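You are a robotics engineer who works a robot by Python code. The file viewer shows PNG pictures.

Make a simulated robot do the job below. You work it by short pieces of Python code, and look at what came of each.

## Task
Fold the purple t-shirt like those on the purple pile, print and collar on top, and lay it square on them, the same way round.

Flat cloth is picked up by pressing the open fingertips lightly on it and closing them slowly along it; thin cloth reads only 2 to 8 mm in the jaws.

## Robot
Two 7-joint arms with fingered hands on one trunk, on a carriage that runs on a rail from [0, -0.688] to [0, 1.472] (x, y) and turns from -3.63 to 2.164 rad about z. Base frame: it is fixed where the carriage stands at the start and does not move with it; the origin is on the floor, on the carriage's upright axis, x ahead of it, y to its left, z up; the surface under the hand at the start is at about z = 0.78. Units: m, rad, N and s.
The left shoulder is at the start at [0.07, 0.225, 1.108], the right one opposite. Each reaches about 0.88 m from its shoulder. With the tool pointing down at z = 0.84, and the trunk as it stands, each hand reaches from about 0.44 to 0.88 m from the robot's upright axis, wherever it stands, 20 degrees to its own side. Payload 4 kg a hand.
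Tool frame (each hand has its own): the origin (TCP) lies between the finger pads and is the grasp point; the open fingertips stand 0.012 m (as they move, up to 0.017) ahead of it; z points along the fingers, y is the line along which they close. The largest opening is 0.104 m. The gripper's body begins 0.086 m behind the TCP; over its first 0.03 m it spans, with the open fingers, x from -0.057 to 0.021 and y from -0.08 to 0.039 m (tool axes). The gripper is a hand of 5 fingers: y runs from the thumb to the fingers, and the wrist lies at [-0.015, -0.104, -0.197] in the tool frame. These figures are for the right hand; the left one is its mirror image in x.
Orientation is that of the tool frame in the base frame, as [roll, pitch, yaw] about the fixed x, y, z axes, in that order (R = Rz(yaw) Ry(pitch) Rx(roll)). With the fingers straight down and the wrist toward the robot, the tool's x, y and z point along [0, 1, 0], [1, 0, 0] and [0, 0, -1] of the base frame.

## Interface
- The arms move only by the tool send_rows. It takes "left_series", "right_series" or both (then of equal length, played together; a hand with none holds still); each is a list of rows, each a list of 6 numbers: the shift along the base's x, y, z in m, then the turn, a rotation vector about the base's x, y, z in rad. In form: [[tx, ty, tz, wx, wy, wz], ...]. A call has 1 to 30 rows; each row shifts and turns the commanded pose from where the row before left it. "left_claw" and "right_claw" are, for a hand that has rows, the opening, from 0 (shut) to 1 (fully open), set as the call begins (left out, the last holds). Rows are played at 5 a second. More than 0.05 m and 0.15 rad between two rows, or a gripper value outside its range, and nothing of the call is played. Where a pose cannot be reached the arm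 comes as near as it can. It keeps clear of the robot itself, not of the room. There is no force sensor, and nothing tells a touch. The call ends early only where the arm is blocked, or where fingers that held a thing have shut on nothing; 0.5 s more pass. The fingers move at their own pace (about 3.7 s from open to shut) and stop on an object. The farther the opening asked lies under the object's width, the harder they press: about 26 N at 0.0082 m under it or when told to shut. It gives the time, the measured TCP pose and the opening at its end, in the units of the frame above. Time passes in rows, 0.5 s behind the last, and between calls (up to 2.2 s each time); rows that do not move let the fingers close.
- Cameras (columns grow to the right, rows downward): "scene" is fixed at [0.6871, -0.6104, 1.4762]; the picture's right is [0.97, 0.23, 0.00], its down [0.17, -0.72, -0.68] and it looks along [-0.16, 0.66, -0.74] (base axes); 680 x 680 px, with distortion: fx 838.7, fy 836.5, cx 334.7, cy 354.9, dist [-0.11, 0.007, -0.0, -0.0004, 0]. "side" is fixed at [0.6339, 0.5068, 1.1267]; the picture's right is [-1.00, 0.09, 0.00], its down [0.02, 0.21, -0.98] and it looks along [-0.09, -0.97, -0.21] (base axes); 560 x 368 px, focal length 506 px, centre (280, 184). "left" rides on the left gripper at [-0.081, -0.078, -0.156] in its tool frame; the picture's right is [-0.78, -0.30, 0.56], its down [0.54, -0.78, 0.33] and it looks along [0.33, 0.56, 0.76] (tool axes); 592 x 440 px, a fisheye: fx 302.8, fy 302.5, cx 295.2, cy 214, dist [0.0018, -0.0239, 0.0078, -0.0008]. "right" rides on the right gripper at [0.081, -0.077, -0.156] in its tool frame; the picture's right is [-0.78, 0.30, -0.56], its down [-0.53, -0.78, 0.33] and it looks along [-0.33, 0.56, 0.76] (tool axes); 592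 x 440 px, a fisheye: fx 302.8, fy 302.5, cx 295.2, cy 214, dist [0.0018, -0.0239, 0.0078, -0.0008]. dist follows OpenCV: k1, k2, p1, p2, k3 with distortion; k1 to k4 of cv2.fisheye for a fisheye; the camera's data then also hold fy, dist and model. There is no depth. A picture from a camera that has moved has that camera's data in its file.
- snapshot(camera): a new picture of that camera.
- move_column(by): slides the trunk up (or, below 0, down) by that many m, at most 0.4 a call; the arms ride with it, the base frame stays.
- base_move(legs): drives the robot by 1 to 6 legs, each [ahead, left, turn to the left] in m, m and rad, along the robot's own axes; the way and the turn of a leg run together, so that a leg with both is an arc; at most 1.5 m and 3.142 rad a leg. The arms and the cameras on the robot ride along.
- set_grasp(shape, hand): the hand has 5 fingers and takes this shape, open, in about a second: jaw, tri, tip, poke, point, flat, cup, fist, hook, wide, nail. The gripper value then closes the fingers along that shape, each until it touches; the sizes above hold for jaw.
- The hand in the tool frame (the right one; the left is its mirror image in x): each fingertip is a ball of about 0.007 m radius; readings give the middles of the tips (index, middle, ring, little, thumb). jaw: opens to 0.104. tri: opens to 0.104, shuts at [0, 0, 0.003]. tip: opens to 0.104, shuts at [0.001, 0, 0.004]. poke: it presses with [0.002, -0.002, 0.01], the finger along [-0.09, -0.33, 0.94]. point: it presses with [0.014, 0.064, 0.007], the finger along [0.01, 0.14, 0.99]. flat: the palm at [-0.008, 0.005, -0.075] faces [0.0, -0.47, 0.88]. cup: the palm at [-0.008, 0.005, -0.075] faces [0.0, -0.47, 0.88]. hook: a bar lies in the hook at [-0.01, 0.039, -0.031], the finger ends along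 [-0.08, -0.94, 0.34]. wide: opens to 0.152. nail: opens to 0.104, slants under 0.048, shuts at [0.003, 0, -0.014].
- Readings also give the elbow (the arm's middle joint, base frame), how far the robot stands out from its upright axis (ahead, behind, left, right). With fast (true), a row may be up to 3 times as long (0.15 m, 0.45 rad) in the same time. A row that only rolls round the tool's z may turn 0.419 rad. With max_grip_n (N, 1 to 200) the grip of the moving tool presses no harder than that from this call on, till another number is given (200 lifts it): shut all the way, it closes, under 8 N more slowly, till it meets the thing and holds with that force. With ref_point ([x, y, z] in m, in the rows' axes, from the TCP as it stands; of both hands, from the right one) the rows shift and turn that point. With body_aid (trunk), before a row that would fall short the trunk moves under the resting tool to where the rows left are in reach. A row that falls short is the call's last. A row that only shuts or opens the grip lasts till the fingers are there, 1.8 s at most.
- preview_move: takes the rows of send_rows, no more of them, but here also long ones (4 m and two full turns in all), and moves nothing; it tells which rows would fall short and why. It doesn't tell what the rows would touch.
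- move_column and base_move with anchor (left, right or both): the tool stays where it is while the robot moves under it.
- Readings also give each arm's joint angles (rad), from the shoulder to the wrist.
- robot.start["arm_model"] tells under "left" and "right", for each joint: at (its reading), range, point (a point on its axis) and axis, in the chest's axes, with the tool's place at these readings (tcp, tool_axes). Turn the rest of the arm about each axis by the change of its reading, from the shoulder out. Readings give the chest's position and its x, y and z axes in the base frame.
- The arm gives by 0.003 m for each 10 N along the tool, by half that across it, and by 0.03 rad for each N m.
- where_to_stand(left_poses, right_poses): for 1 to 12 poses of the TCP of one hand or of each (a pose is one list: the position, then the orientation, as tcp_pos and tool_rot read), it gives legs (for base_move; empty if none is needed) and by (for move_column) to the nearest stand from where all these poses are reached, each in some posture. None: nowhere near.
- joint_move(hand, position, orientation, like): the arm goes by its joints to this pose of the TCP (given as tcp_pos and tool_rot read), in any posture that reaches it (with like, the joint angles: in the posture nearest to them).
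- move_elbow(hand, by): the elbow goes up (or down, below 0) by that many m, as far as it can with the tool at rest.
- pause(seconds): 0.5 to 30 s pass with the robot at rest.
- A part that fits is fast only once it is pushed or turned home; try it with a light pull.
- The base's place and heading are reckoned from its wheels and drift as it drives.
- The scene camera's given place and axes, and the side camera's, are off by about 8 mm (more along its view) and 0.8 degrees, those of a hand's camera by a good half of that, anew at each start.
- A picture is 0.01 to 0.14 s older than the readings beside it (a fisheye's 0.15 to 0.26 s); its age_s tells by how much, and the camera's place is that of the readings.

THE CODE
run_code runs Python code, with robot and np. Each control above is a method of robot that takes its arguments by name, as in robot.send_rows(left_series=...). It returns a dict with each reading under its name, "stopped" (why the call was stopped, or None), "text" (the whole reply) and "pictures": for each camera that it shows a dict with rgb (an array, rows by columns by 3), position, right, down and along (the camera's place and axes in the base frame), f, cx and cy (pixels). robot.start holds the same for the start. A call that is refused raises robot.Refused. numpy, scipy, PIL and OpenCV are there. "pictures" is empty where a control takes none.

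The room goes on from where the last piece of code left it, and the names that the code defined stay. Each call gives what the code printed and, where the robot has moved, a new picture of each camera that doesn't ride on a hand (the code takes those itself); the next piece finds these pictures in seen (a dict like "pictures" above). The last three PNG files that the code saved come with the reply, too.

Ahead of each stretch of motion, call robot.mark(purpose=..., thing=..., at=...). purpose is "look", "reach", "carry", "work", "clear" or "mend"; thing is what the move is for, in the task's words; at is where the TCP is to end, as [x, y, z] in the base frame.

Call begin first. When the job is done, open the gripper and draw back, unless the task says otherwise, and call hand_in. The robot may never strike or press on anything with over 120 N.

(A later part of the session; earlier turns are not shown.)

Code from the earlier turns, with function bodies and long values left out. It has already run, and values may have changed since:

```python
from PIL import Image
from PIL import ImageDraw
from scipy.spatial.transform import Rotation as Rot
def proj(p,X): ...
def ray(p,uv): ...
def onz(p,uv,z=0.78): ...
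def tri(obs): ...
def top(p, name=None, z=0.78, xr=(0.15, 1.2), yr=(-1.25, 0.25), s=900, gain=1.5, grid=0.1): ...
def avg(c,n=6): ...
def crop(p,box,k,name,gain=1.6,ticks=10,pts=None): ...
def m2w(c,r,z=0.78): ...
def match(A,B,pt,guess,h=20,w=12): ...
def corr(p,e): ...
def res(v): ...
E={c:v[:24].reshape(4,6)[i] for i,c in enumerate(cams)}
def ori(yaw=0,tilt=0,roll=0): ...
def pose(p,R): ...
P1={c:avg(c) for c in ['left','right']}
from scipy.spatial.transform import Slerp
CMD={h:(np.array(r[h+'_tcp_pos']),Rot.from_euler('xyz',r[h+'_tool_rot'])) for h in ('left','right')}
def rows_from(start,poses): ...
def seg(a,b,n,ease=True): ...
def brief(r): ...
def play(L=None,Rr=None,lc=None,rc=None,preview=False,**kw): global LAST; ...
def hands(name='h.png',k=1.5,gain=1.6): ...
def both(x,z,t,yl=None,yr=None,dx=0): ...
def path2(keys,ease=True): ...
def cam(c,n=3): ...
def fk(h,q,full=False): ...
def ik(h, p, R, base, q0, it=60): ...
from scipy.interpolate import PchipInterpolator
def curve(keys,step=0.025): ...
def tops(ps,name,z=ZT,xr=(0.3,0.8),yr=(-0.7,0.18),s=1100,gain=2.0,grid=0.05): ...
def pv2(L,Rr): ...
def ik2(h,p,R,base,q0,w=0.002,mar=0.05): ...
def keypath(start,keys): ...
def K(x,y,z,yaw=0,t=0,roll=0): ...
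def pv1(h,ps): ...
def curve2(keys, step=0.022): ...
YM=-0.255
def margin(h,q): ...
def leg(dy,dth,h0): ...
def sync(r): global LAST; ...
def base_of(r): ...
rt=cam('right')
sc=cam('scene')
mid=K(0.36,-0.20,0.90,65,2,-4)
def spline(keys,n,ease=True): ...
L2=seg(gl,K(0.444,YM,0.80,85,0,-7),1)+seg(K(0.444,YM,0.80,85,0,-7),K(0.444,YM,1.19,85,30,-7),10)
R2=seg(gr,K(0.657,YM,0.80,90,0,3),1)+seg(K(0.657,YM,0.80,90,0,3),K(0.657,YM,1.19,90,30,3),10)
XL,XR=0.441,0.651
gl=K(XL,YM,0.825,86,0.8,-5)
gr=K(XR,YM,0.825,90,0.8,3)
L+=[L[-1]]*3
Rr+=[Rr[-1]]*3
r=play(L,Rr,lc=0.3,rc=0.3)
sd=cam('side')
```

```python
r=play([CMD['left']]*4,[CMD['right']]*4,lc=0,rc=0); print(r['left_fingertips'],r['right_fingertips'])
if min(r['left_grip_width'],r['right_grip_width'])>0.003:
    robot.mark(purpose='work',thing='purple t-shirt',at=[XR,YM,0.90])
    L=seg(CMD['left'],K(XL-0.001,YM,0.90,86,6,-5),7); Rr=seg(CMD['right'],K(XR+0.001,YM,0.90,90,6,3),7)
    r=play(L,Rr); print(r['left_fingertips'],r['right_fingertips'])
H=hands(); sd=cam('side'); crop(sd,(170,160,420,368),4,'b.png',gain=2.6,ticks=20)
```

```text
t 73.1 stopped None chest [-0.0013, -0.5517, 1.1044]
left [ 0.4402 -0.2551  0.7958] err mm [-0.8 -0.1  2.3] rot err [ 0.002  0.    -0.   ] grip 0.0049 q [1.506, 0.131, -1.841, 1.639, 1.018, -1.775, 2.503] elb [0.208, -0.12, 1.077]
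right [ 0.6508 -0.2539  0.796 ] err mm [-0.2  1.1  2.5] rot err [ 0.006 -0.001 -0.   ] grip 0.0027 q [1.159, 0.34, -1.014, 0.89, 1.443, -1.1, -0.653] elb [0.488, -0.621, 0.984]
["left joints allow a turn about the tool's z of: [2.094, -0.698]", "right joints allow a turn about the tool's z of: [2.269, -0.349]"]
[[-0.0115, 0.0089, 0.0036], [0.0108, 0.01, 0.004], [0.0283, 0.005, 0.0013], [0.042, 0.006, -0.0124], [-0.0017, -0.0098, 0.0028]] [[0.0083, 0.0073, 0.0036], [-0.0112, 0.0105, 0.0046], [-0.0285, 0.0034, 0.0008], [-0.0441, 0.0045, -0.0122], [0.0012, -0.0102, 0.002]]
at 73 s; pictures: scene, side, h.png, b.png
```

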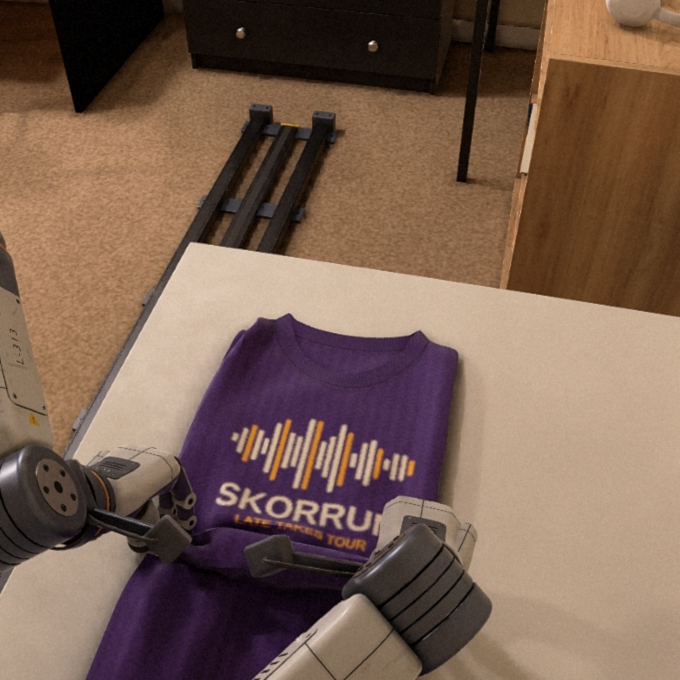

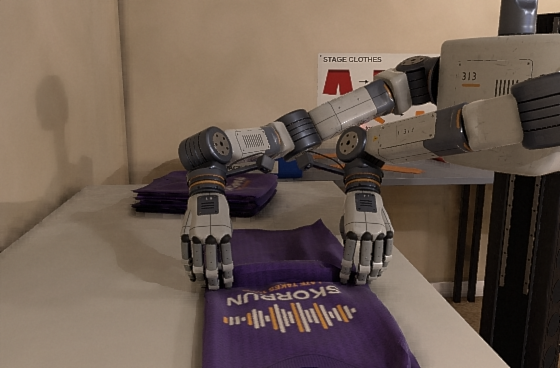

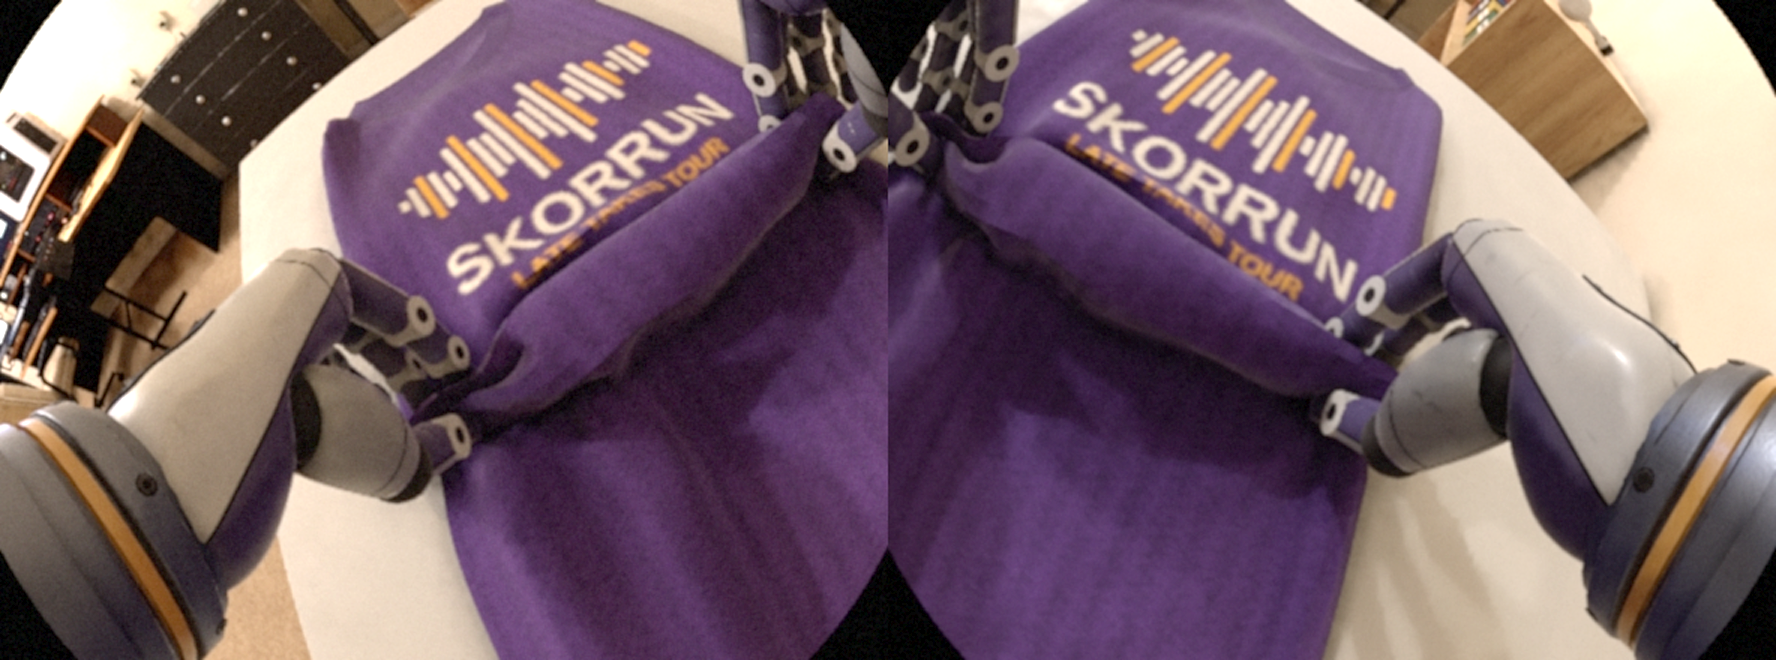

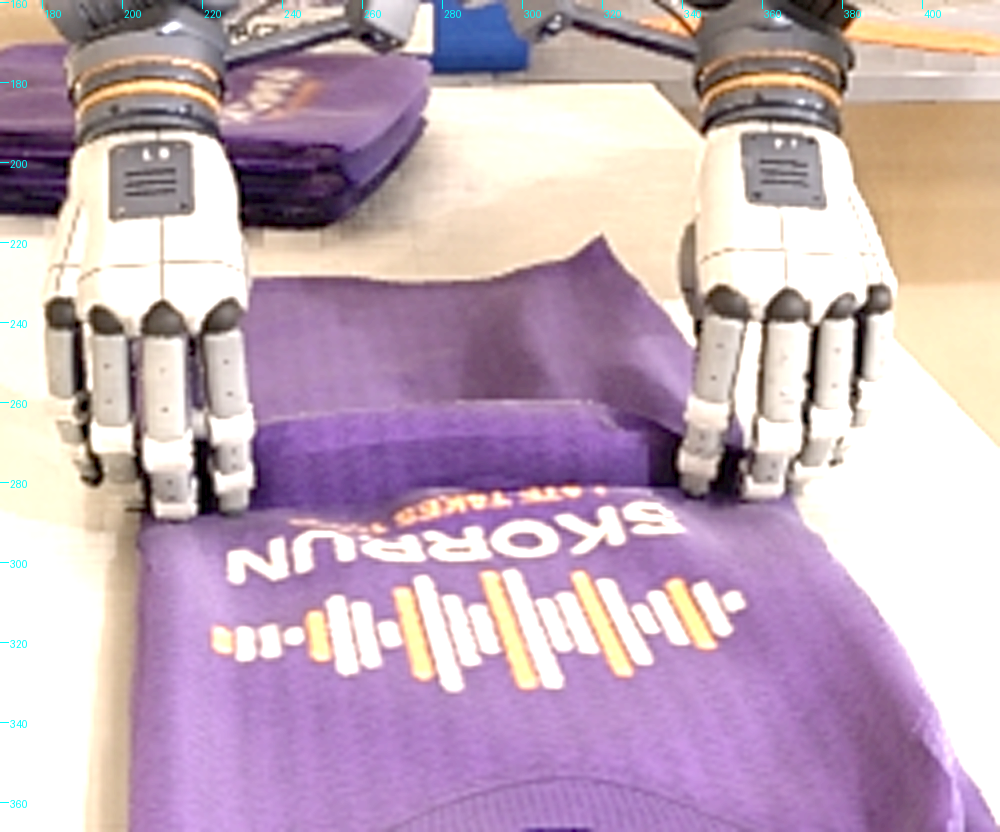

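```python
robot.mark(purpose='work',thing='purple t-shirt',at=[XR,YM,0.91])
L=seg(CMD['left'],K(XL-0.001,YM,0.91,86,7,-5),7); Rr=seg(CMD['right'],K(XR+0.001,YM,0.91,90,7,3),7)
r=play(L,Rr); print(r['left_fingertips'],r['right_fingertips'])
H=hands(); sd=cam('side'); crop(sd,(170,130,420,368),4,'b.png',gain=2.6,ticks=20)
```

```text
t 75.2 stopped None chest [-0.0001, -0.5513, 1.1076]
left [ 0.4401 -0.2547  0.9098] err mm [ 0.1  0.3 -0.2] rot err [ 0.002 -0.002  0.   ] grip 0.0004 q [1.789, 0.091, -1.85, 1.702, 1.232, -1.864, 2.505] elb [0.211, -0.134, 1.176]
right [ 0.6521 -0.2547  0.9101] err mm [0.1 0.3 0.1] rot err [ 0.003 -0.007  0.003] grip 0.0011 q [1.258, 0.428, -0.955, 1.056, 1.499, -1.175, -0.548] elb [0.505, -0.644, 1.0209]
["left joints allow a turn about the tool's z of: [1.92, -0.698]", "right joints allow a turn about the tool's z of: [2.443, -0.524]"]
[[-0.0053, 0.0108, 0.0052], [0.0119, 0.0096, 0.0049], [0.0283, 0.0012, 0.0013], [0.0435, 0.0036, -0.0122], [-0.0006, -0.0086, 0.0018]] [[0.0048, 0.0075, 0.005], [-0.0113, 0.0091, 0.0041], [-0.0281, 0.0014, -0.0007], [-0.0432, 0.0017, -0.0137], [-0.0008, -0.01, 0.0016]]
at 76 s; pictures: scene, side, h.png, b.png
```

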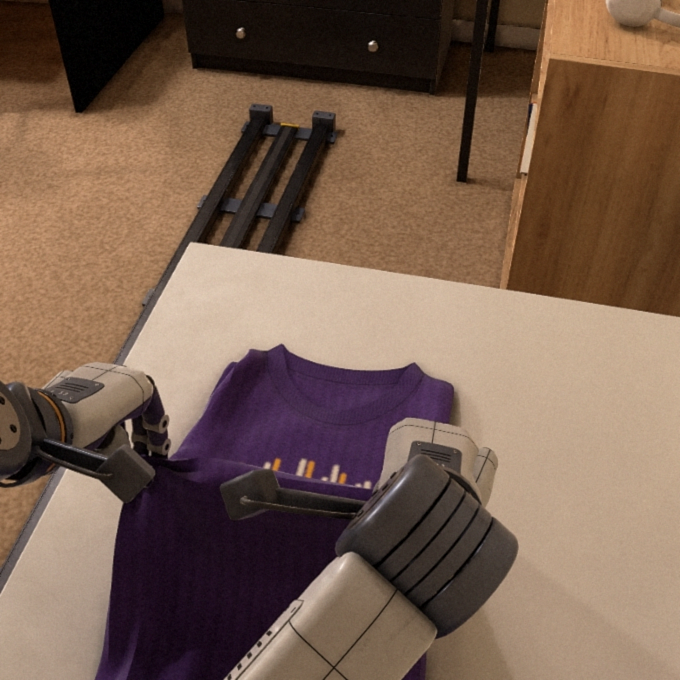

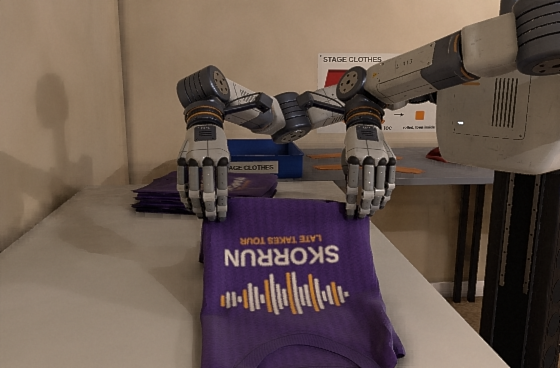

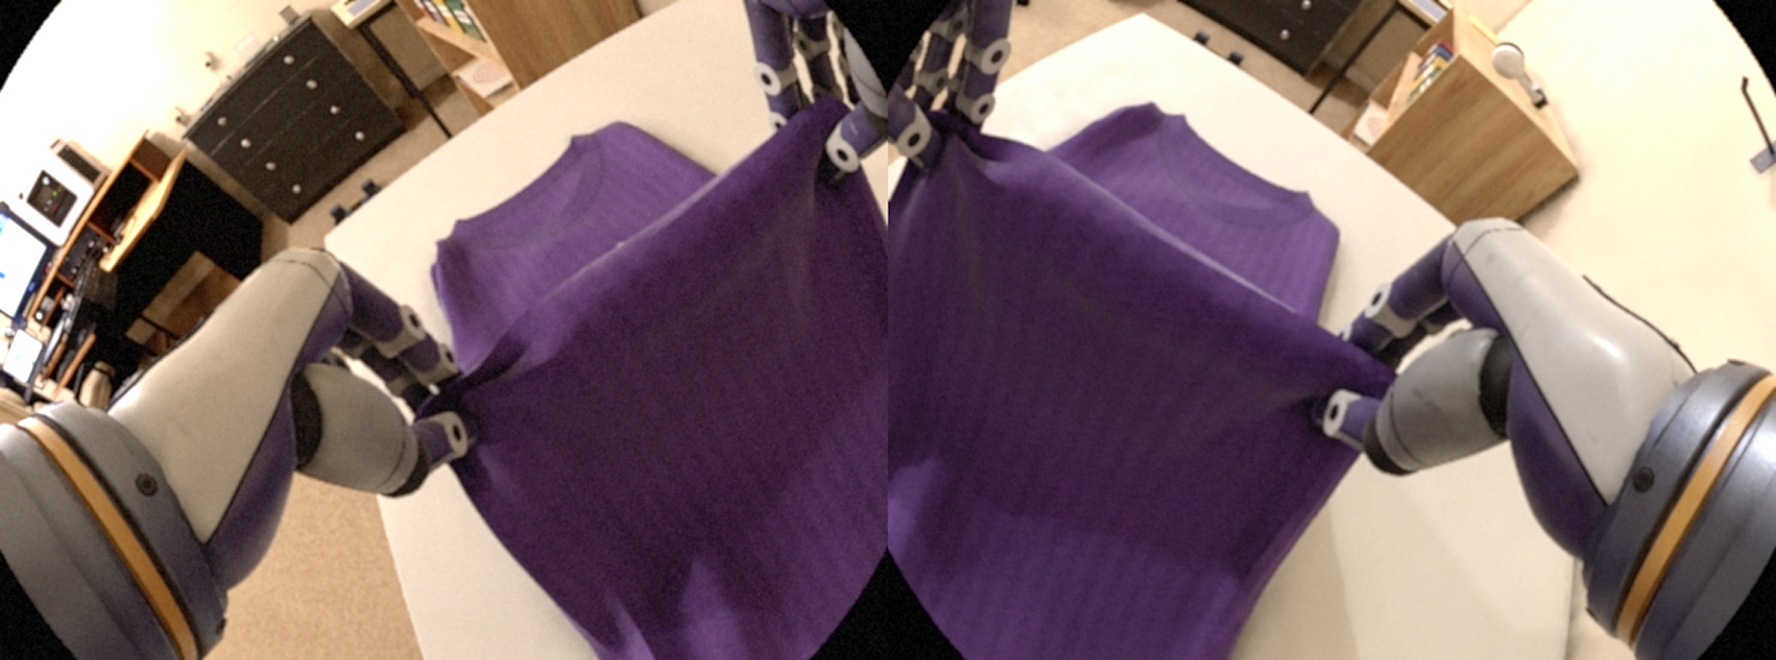

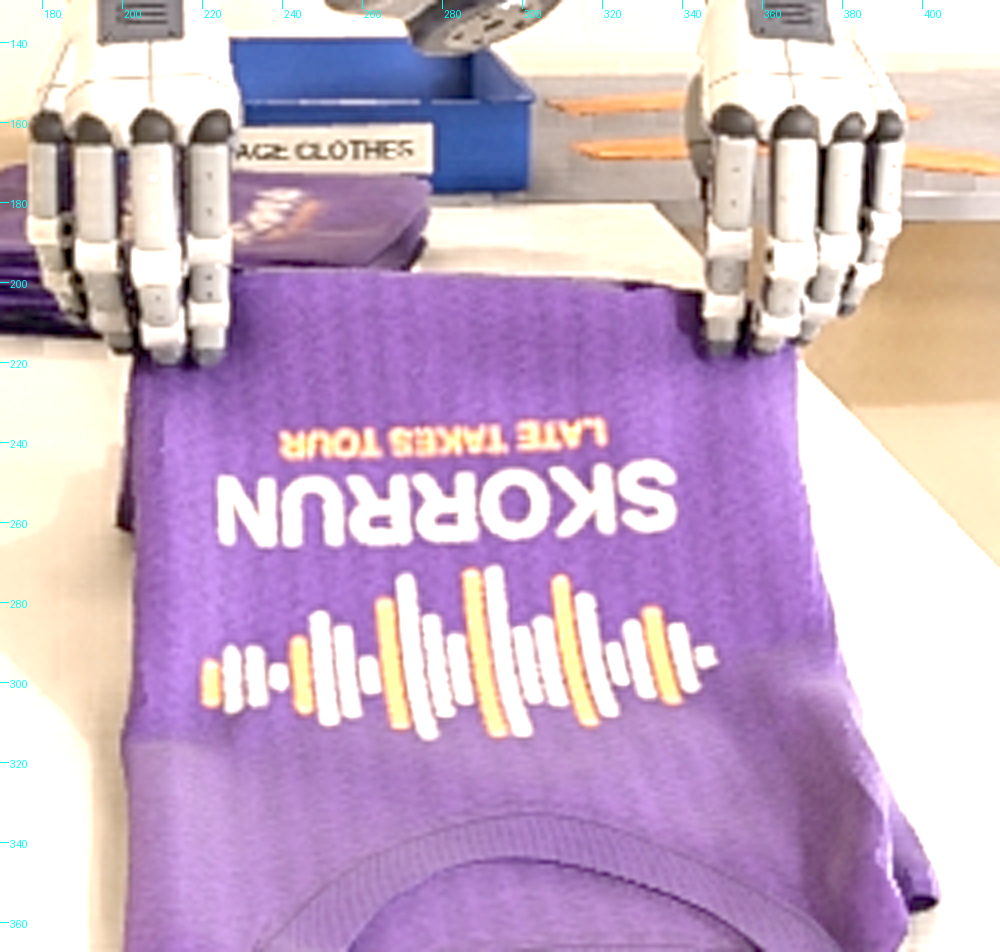

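```python
L=seg(CMD['left'],K(XL-0.001,YM,1.19,86,30,-5),14); Rr=seg(CMD['right'],K(XR+0.001,YM,1.19,90,30,3),14)
o_=pv2(L,Rr); print(o_)
if o_==['every row is in reach']:
    robot.mark(purpose='work',thing='purple t-shirt',at=[XR,YM,1.19])
    r=play(L,Rr); print(r['left_fingertips'],r['right_fingertips'])
    H=hands(); sd=cam('side'); crop(sd,(170,0,420,300),4,'b.png',gain=2.6,ticks=20)
```

```text
['every row is in reach']
t 79.1 stopped None chest [0.0002, -0.551, 1.108]
left [ 0.4405 -0.2548  1.1896] err mm [ 0.5  0.2 -0.4] rot err [ 0.002  0.001 -0.003] grip 0.0 q [2.417, -0.07, -1.902, 1.492, 1.463, -2.009, 2.108] elb [0.153, -0.237, 1.357]
right [ 0.6526 -0.2537  1.1892] err mm [ 0.6  1.3 -0.8] rot err [ 0.003 -0.003 -0.006] grip 0.0 q [1.545, 0.436, -0.723, 1.033, 1.66, -1.23, -0.476] elb [0.516, -0.644, 1.115]
["left joints allow a turn about the tool's z of: [3.665, -0.349]", "right joints allow a turn about the tool's z of: [2.443, -0.524]"]
[[-0.0052, 0.0098, 0.0055], [0.0123, 0.0102, 0.0048], [0.0275, -0.0004, 0.0015], [0.0424, 0.001, -0.0123], [0.0002, -0.0083, 0.0021]] [[0.0071, 0.0082, 0.0045], [-0.0125, 0.0096, 0.0051], [-0.0281, 0.0014, -0.0007], [-0.0432, 0.0017, -0.0137], [-0.0001, -0.0083, 0.0027]]
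at 80 s; pictures: scene, side, h.png, b.png
```

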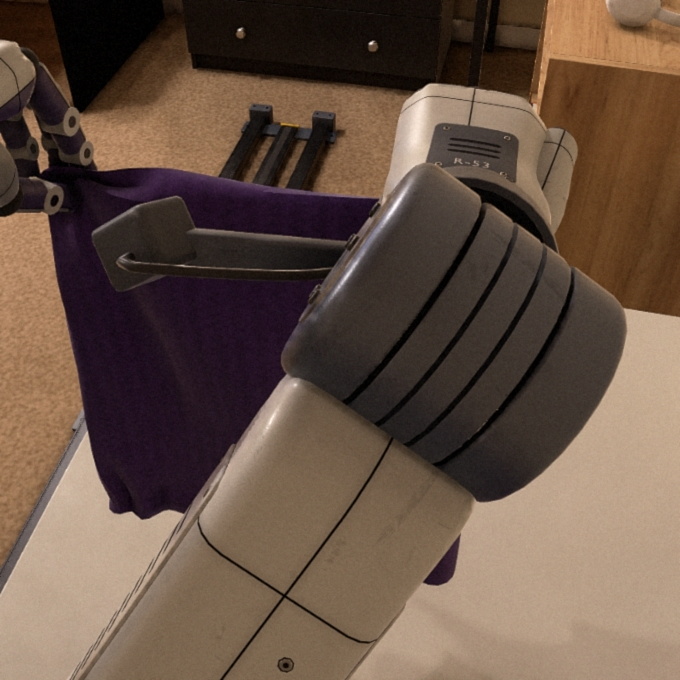

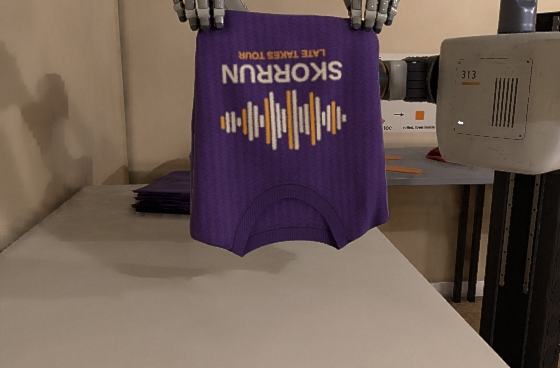

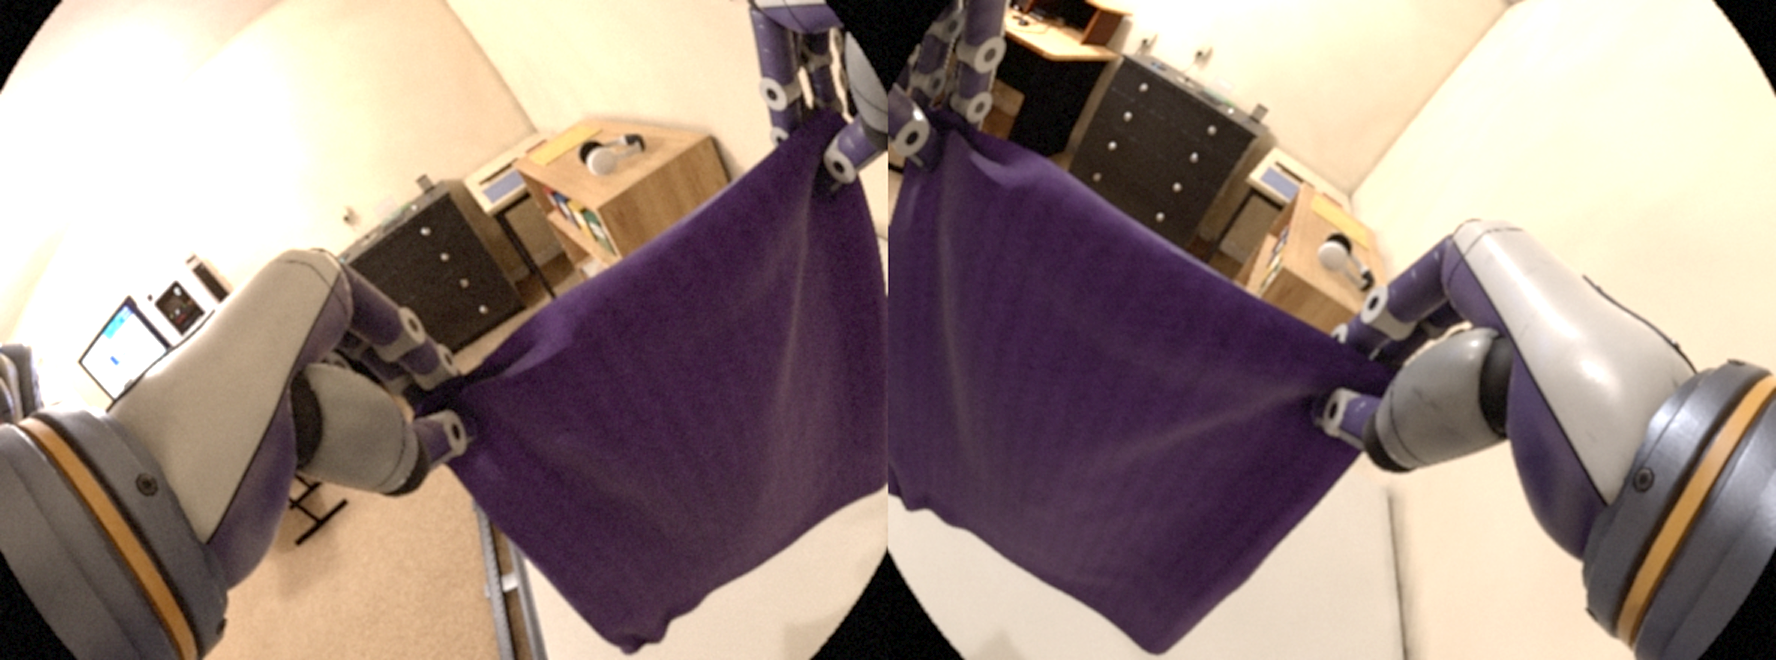

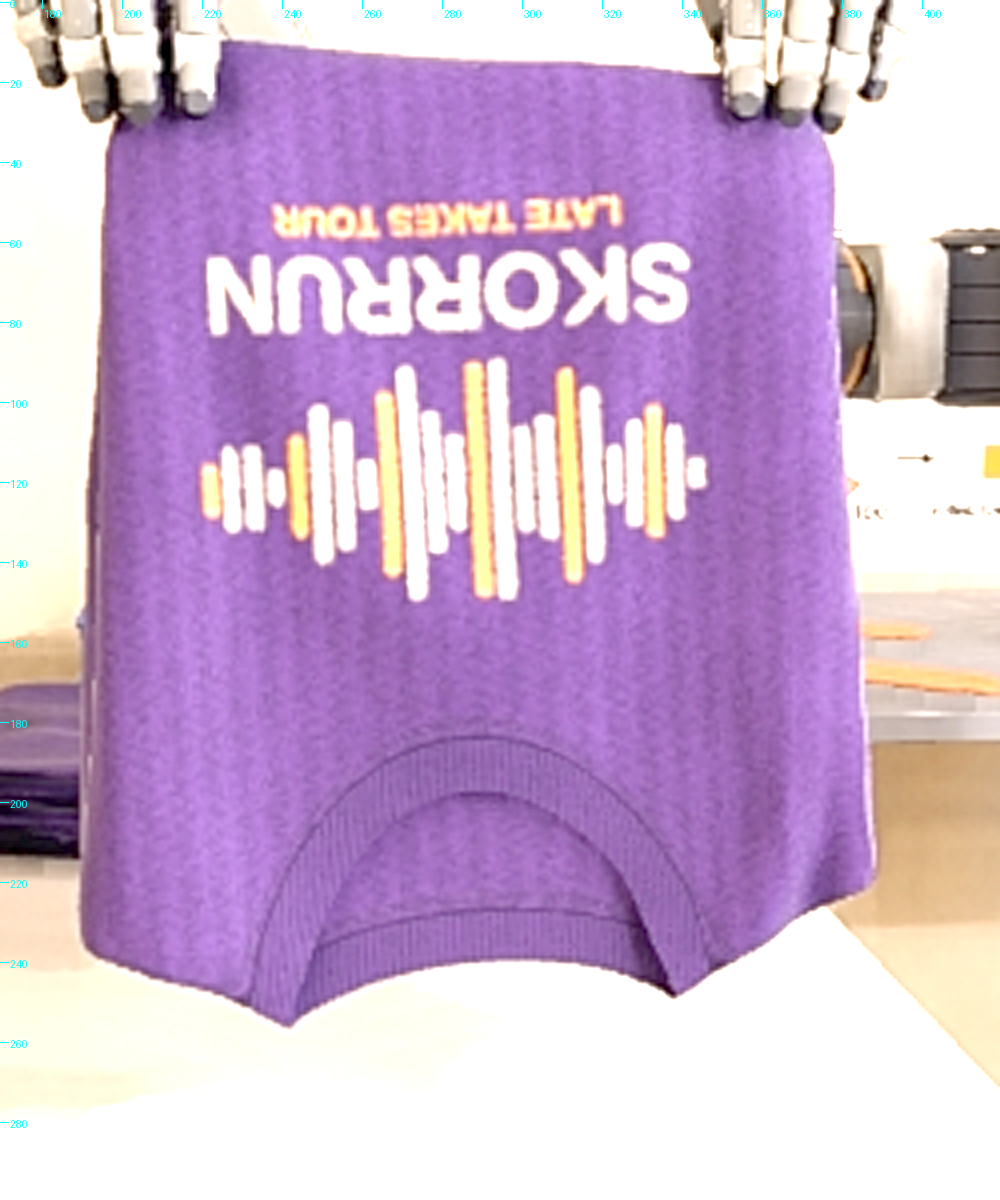

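```python
def ony(p,uv,y):
    w=ray(p,uv); o=np.asarray(p['position']); return o+w*(y-o[1])/w[1]
for n,uv in {'tip far':(242,256),'tip near':(338,249),'sh far':(190,237),'sh near':(388,221),'neck':(297,239),'top far':(226,9),'top near':(346,18),'edge far top':(196,35),'edge near top':(378,40),'R mid finger':(204,27),'L mid finger':(367,28)}.items():
    print(n,np.round(ony(sd,uv,-0.24),3))
rt=corr(H['right'],E['right']); lf=corr(H['left'],E['left']); sc=cam('scene')
print('hem near',tri([(lf,(419,435)),(sc,(114,513))])); print('hem far',tri([(rt,(180,436)),(sc,(445,584))]))
PC=np.array([0.6905,-0.824]); PA=-14.4
U=np.array([np.cos(np.radians(PA)),np.sin(np.radians(PA))]); V=np.array([-U[1],U[0]])
ql=np.array(r['left_joint angles']); qr=np.array(r['right_joint angles'])
HS=0.106
def pair(c,yaw,z,t,tl=None):
    v=np.array([-np.sin(np.radians(yaw)),np.cos(np.radians(yaw))]); c=np.asarray(c)
    return K(*(c+HS*v),z,yaw-4,t if tl is None else tl,-5),K(*(c-HS*v),z,yaw,t,3)
for by,hd in ((-0.688,-14.4),(-0.688,-8),(-0.688,-20)):
    print(by,hd); a,b_=ql,qr
    for u,z,t in ((0.0,1.2,38),(0.17,1.19,42),(0.0,1.0,45),(-0.13,0.88,50)):
        kl,kr=pair(PC+u*U,PA,z,t)
        a,e1,el1,w1=ik2('left',kl[0],kl[1],(by,hd,1.108),a,mar=0.1); b_,e2,el2,w2=ik2('right',kr[0],kr[1],(by,hd,1.108),b_,mar=0.1)
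        print('  ',u,round(e1,3),np.round(a,2),round(e2,3),np.round(b_,2),np.round(el1,2),np.round(el2,2))
```

```text
tip far [ 0.619 -0.24   0.841]
tip near [ 0.467 -0.24   0.848]
sh far [ 0.699 -0.24   0.874]
sh near [ 0.388 -0.24   0.892]
neck [ 0.533 -0.24   0.866]
top far [ 0.638 -0.24   1.207]
top near [ 0.467 -0.24   1.198]
edge far top [ 0.681 -0.24   1.172]
edge near top [ 0.418 -0.24   1.168]
R mid finger [ 0.669 -0.24   1.183]
L mid finger [ 0.435 -0.24   1.185]
hem near (array([ 0.41179345, -0.27576568,  0.85736443]), [array([-0.2,  0.4]), array([ 0.5, -0.3])])
hem far (array([ 0.6948753 , -0.29142504,  0.88090611]), [array([ 1.5, -0.7]), array([-2.4,  2. ])])
-0.688 -14.4
   0.0 0.0 [ 2.32  0.67 -2.06  1.68  0.91 -0.74  1.4 ] 0.0 [ 1.44  0.3  -0.8   1.62  0.33 -1.47  0.81] [ 0.38 -0.35  1.29] [ 0.31 -1.09  1.08]
   0.17 0.0 [ 2.    0.32 -2.02  0.85  1.18 -0.39  0.98] 0.0 [ 1.59  0.06 -0.84  0.75  0.3  -0.84  0.66] [ 0.44 -0.48  1.24] [ 0.34 -1.01  1.13]
   0.0 0.0 [ 1.62  0.81 -1.76  1.86  0.03 -0.9   1.73] 0.0 [ 0.93  0.38 -0.88  1.8  -0.15 -1.17  1.01] [ 0.42 -0.32  1.12] [ 0.24 -1.1   0.93]
   -0.13 0.0 [ 1.28  0.92 -1.89  2.17 -0.54 -1.23  1.96] 0.0 [ 0.53  0.51 -1.04  2.1  -0.65 -1.2   1.27] [ 0.39 -0.29  1.04] [ 0.13 -1.11  0.85]
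-0.688 -8
   0.0 0.0 [ 2.26  0.51 -2.02  1.57  0.94 -0.67  1.4 ] 0.0 [ 1.45  0.47 -0.82  1.72  0.38 -1.52  0.86] [ 0.36 -0.36  1.3 ] [ 0.32 -1.1   1.08]
   0.17 0.0 [ 1.89  0.11 -1.82  0.59  1.35 -0.4   0.64] 0.0 [ 1.54  0.26 -0.88  0.96  0.31 -0.94  0.72] [ 0.42 -0.5   1.21] [ 0.36 -1.04  1.11]
   0.0 0.0 [ 1.37  0.64 -1.43  1.75  0.06 -0.86  1.45] 0.0 [ 0.94  0.57 -0.9   1.9  -0.12 -1.23  1.11] [ 0.4  -0.33  1.05] [ 0.26 -1.12  0.95]
   -0.13 0.0 [ 1.    0.8  -1.52  2.09 -0.54 -1.06  1.73] 0.0 [ 0.55  0.68 -1.09  2.18 -0.65 -1.32  1.39] [ 0.34 -0.28  0.97] [ 0.16 -1.14  0.88]
-0.688 -20
   0.0 0.0 [ 2.37  0.81 -2.1   1.77  0.9  -0.8   1.38] 0.0 [ 1.47  0.18 -0.85  1.52  0.34 -1.4   0.81] [ 0.39 -0.34  1.28] [ 0.29 -1.08  1.09]
   0.17 0.0 [ 2.08  0.49 -2.1   1.01  1.04 -0.42  1.14] 0.0 [ 1.67 -0.14 -0.86  0.48  0.35 -0.7   0.62] [ 0.45 -0.46  1.25] [ 0.32 -0.98  1.15]
   0.0 0.0 [ 1.74  0.94 -1.92  1.95  0.02 -0.93  1.82] 0.0 [ 0.95  0.24 -0.9   1.7  -0.16 -1.11  0.97] [ 0.43 -0.33  1.14] [ 0.23 -1.08  0.92]
   -0.13 0.0 [ 1.41  1.01 -2.07  2.24 -0.56 -1.32  2.05] 0.0 [ 0.54  0.4  -1.05  2.03 -0.65 -1.12  1.22] [ 0.42 -0.3   1.07] [ 0.11 -1.09  0.84]
at 80 s; pictures: none, as the robot has not moved
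```

```python
def pairpath(keys,n,ease=True):
    # keys: cx,cy,yaw,z,tilt
    A=np.array(keys,float); d=np.linalg.norm(np.diff(A[:,[0,1,3]],axis=0),axis=1)+0.002*np.abs(np.diff(A[:,2]))
    s=np.r_[0,np.cumsum(d)]; s/=s[-1]; f=PchipInterpolator(s,A); t=np.arange(1,n+1)/n
    if ease: t=0.6*t+0.4*(3*t*t-2*t**3)
    ps=[pair(v[:2],v[2],v[3],v[4]) for v in f(t)]
    return [p[0] for p in ps],[p[1] for p in ps]
L,Rr=pairpath([(0.546,YM,90,1.19,30),(0.575,-0.25,28.3,1.225,36)],14)
o_=pv2(L,Rr); print(o_)
if o_==['every row is in reach']:
    robot.mark(purpose='carry',thing='purple t-shirt',at=[float(a) for a in Rr[-1][0]])
    r=play(L,Rr); print(r['left_fingertips'],r['right_fingertips'])
    H=hands(); sd=cam('side'); crop(sd,(170,0,420,300),4,'b.png',gain=2.6,ticks=20)
```

```text
['every row is in reach']
t 83.3 stopped None chest [0.0001, -0.5516, 1.1082]
left [ 0.5244 -0.1565  1.2248] err mm [-0.3  0.2 -0.2] rot err [ 0.004 -0.002  0.002] grip 0.0 q [2.335, 0.532, -1.927, 1.723, 1.016, -0.881, 1.408] elb [0.04, -0.072, 1.313]
right [ 0.6258 -0.3434  1.2245] err mm [ 0.5 -0.1 -0.5] rot err [-0.    -0.002 -0.003] grip 0.0 q [1.63, 0.653, -0.958, 1.855, 0.637, -1.55, 0.974] elb [0.52, -0.715, 1.136]
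["left joints allow a turn about the tool's z of: [0.524, -2.618]", "right joints allow a turn about the tool's z of: [2.269, -3.491]"]
[[-0.0051, 0.0109, 0.0058], [0.0117, 0.008, 0.0051], [0.0275, -0.0004, 0.0015], [0.0424, 0.001, -0.0123], [-0.0041, -0.008, 0.0021]] [[0.0071, 0.0082, 0.0045], [-0.0125, 0.0096, 0.0051], [-0.0281, 0.0014, -0.0007], [-0.0432, 0.0017, -0.0137], [-0.0013, -0.0094, 0.0016]]
at 84 s; pictures: scene, side, h.png, b.png
```

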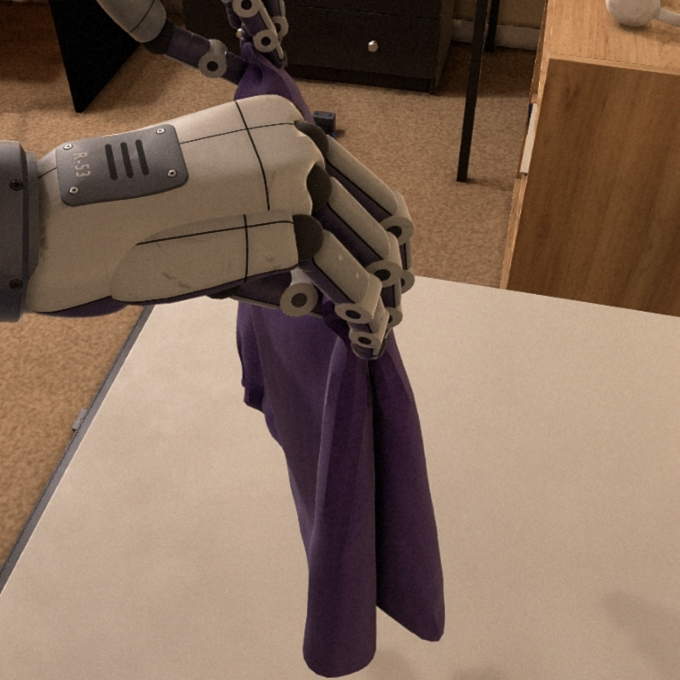

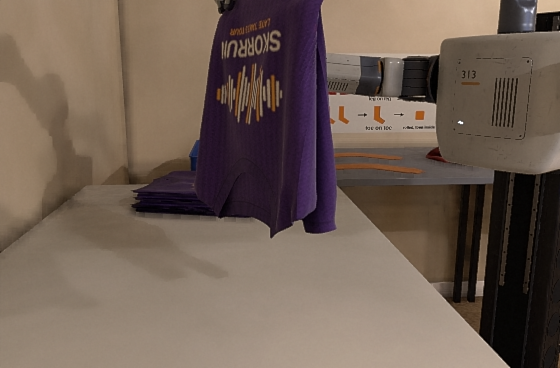

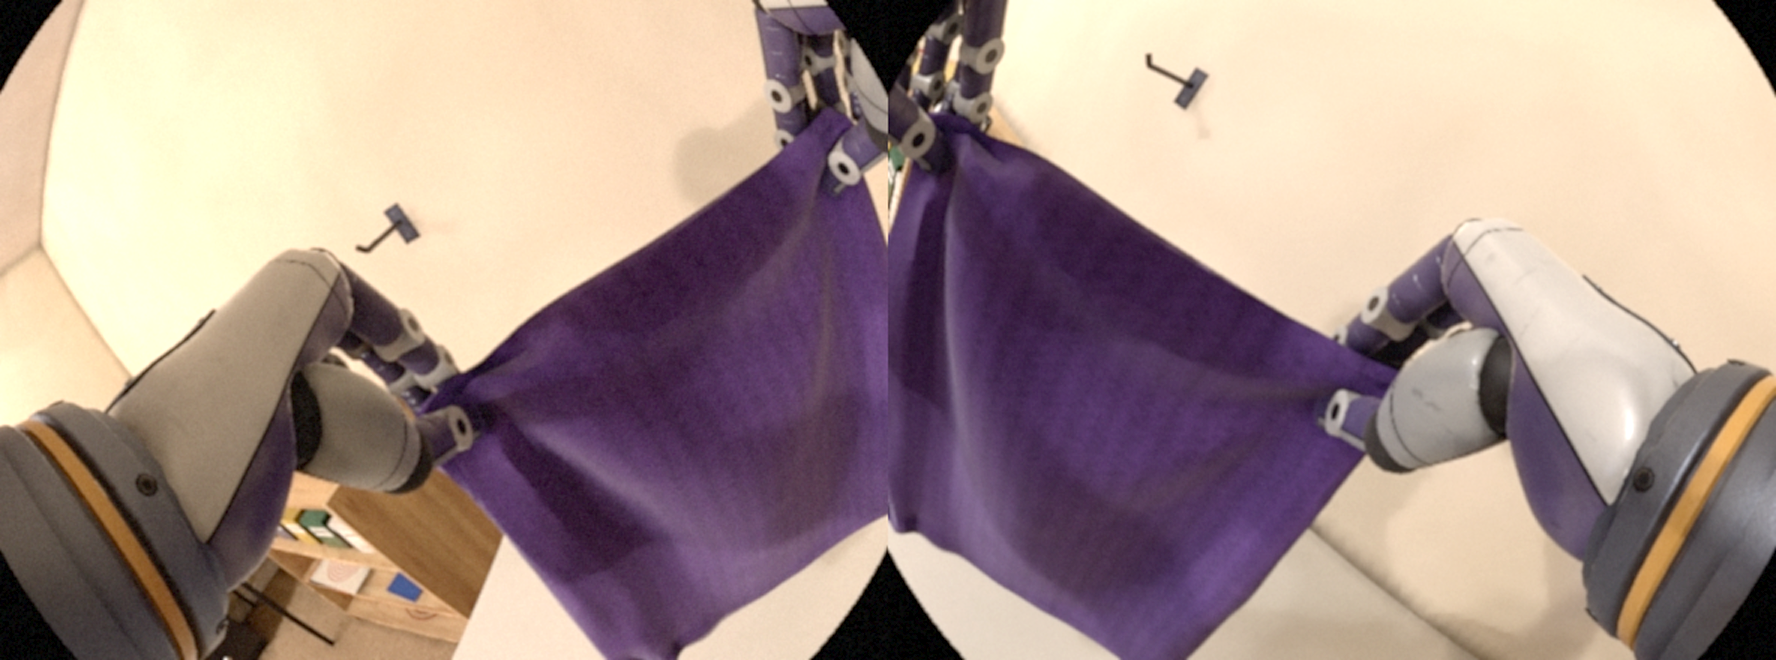

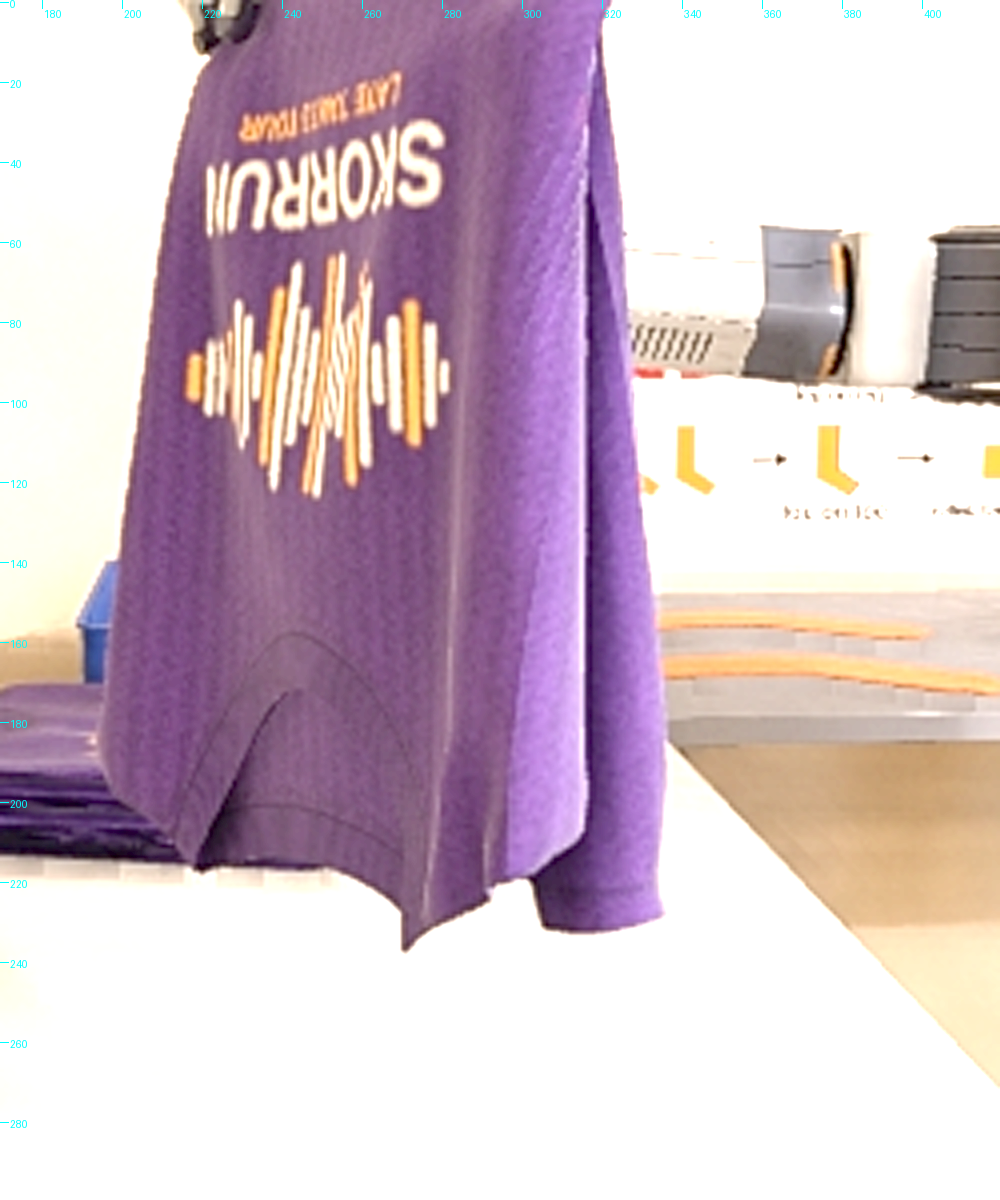

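```python
b=base_of(r)
robot.mark(purpose='carry',thing='purple t-shirt',at=[0.60,-0.955,1.225])
r=robot.base_move(legs=[leg(-0.130,-10.5-b[1],b[1])]); print(r['text']); sync(r)
H=hands(); sd=cam('side'); crop(sd,(110,0,360,240),4,'b.png',gain=2.6,ticks=20)
```

```text
clock: 86.9
left_tcp_pos: [0.6536, -0.7473, 1.2246]
left_tool_rot: [2.508, 0.069, 1.197]
left_grip_width: 0.0
left_shape: jaw
left_fingertips: [[-0.0051, 0.0109, 0.0058], [0.0118, 0.0055, 0.0039], [0.0275, -0.0004, 0.0015], [0.0424, 0.001, -0.0123], [-0.0085, -0.0088, 0.0018]]
left_joint angles: [2.335, 0.532, -1.927, 1.723, 1.016, -0.881, 1.41]
left_elbow: [0.356, -0.357, 1.313]
right_tcp_pos: [0.6007, -0.9526, 1.2247]
right_tool_rot: [2.511, -0.039, 1.347]
right_grip_width: 0.0
right_shape: jaw
right_fingertips: [[0.0071, 0.0082, 0.0045], [-0.0102, 0.009, 0.0049], [-0.0281, 0.0014, -0.0007], [-0.0432, 0.0017, -0.0137], [-0.0022, -0.0085, 0.0016]]
right_joint angles: [1.63, 0.653, -0.958, 1.854, 0.639, -1.548, 0.972]
right_elbow: [0.269, -1.154, 1.136]
trunk travel left (down, up): [-0.603, 0.337]
robot x, y, heading: [0.002, -0.68, -0.179]
stands out: [0.68, 0.54, 2.36, 0.5]
chest position: [0.0005, -0.6793, 1.1082]
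chest axes: [[0.9842, -0.177, -0.0002], [0.177, 0.9842, -0.001], [0.0003, 0.0009, 1.0]]
at 89 s; pictures: scene, side, h.png, b.png
```

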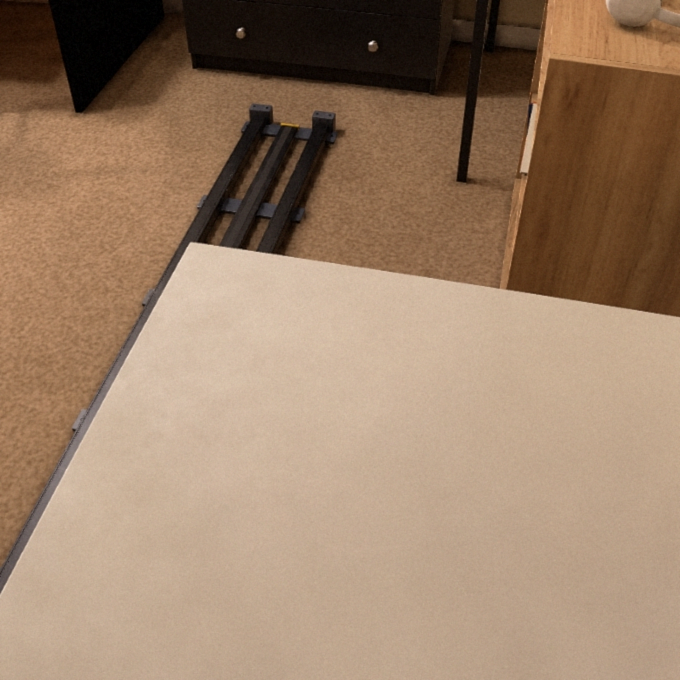

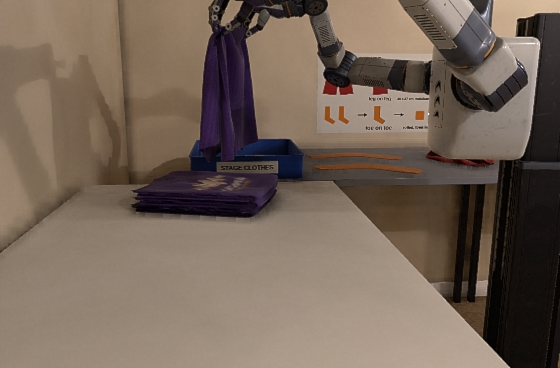

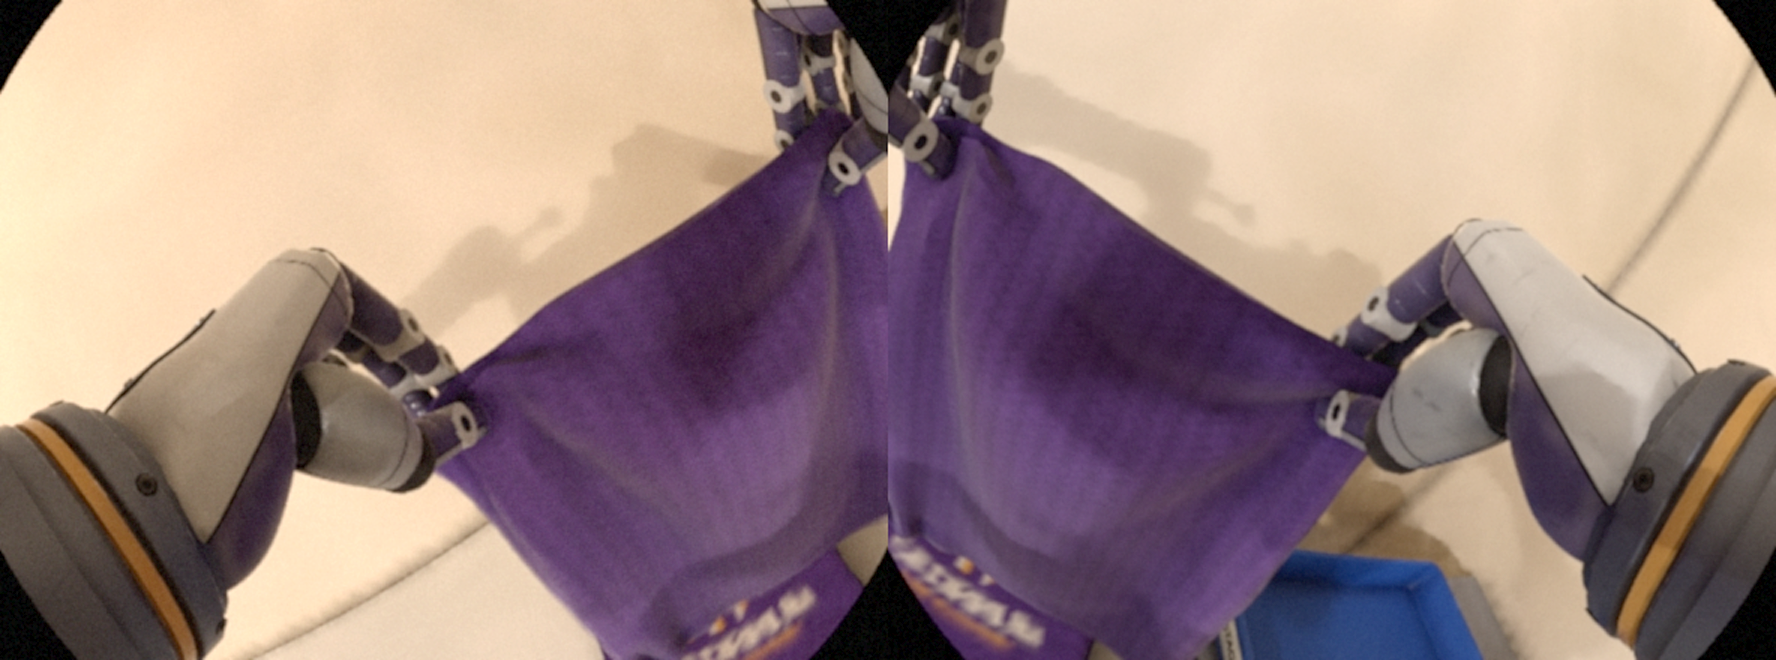

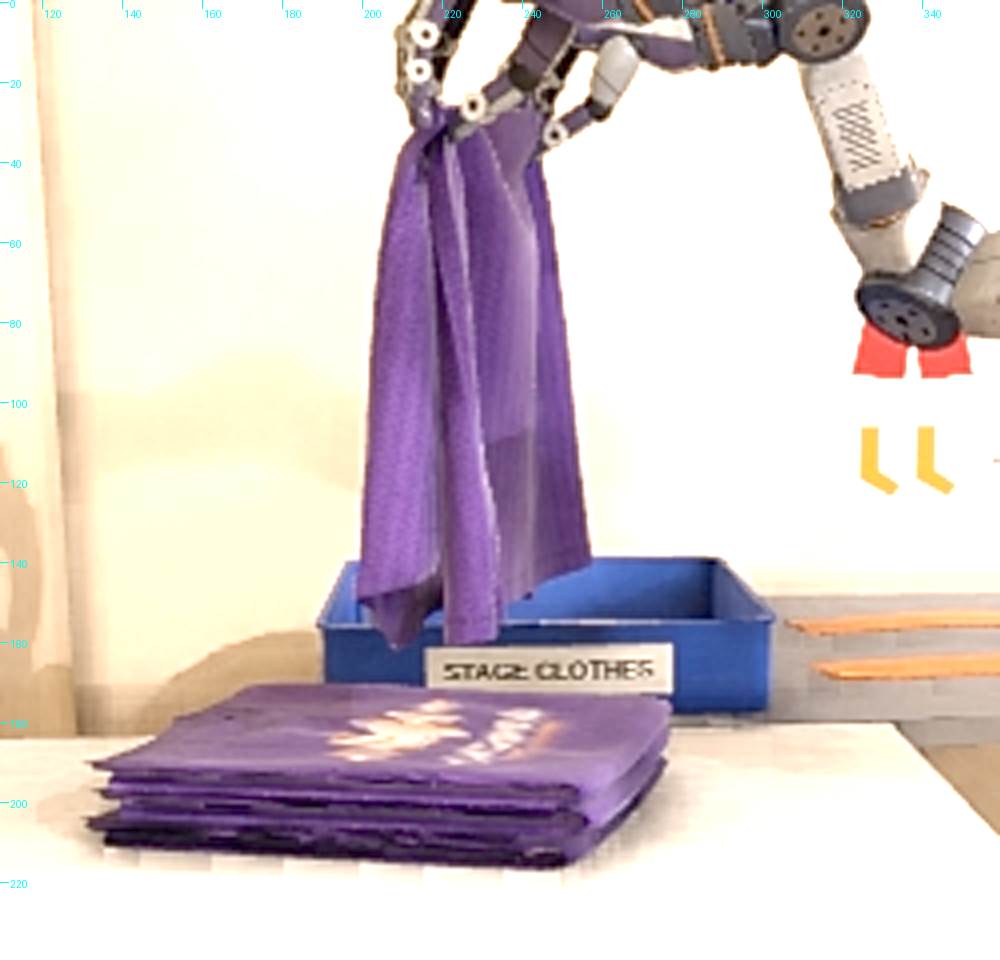

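```python
rt=corr(H['right'],E['right']); lf=corr(H['left'],E['left'])
def pile_outline(im,xr,yr,s,c=None,a=None):
    c=PC if c is None else c; a=np.radians(PA if a is None else a); u=np.array([np.cos(a),np.sin(a)]); v=np.array([-u[1],u[0]])
    pts=[c+i*0.159*u+j*0.133*v for i,j in ((1,1),(1,-1),(-1,-1),(-1,1),(1,1))]
    ImageDraw.Draw(im).line([((yr[1]-p[1])*s,(xr[1]-p[0])*s) for p in pts],fill=(0,255,0),width=1); return im
def pmap(ps,name,z=0.838,xr=(0.45,1.0),yr=(-1.1,-0.55),s=1100,gain=2.0):
    ims=[np.array(pile_outline(top(p,z=z,xr=xr,yr=yr,s=s,gain=gain,grid=0.05),xr,yr,s)) for p in ps]
    Image.fromarray(np.concatenate(ims,1)).save(name)
pmap([lf,rt,corr(P1['right'],E['right'])],'a.png')
def tips_w(r,h):
    return np.array(r[h+'_tcp_pos'])+Rot.from_euler('xyz',r[h+'_tool_rot']).apply(np.array(r[h+'_fingertips']))
crop(sd,(195,0,275,50),12,'b.png',gain=2.0,pts=np.vstack([proj(sd,tips_w(r,h)) for h in ('left','right')]))
crop(lf,(240,200,400,340),6,'c.png',gain=2.2,ticks=20)
```

```text
at 89 s; pictures: a.png, b.png, c.png
```

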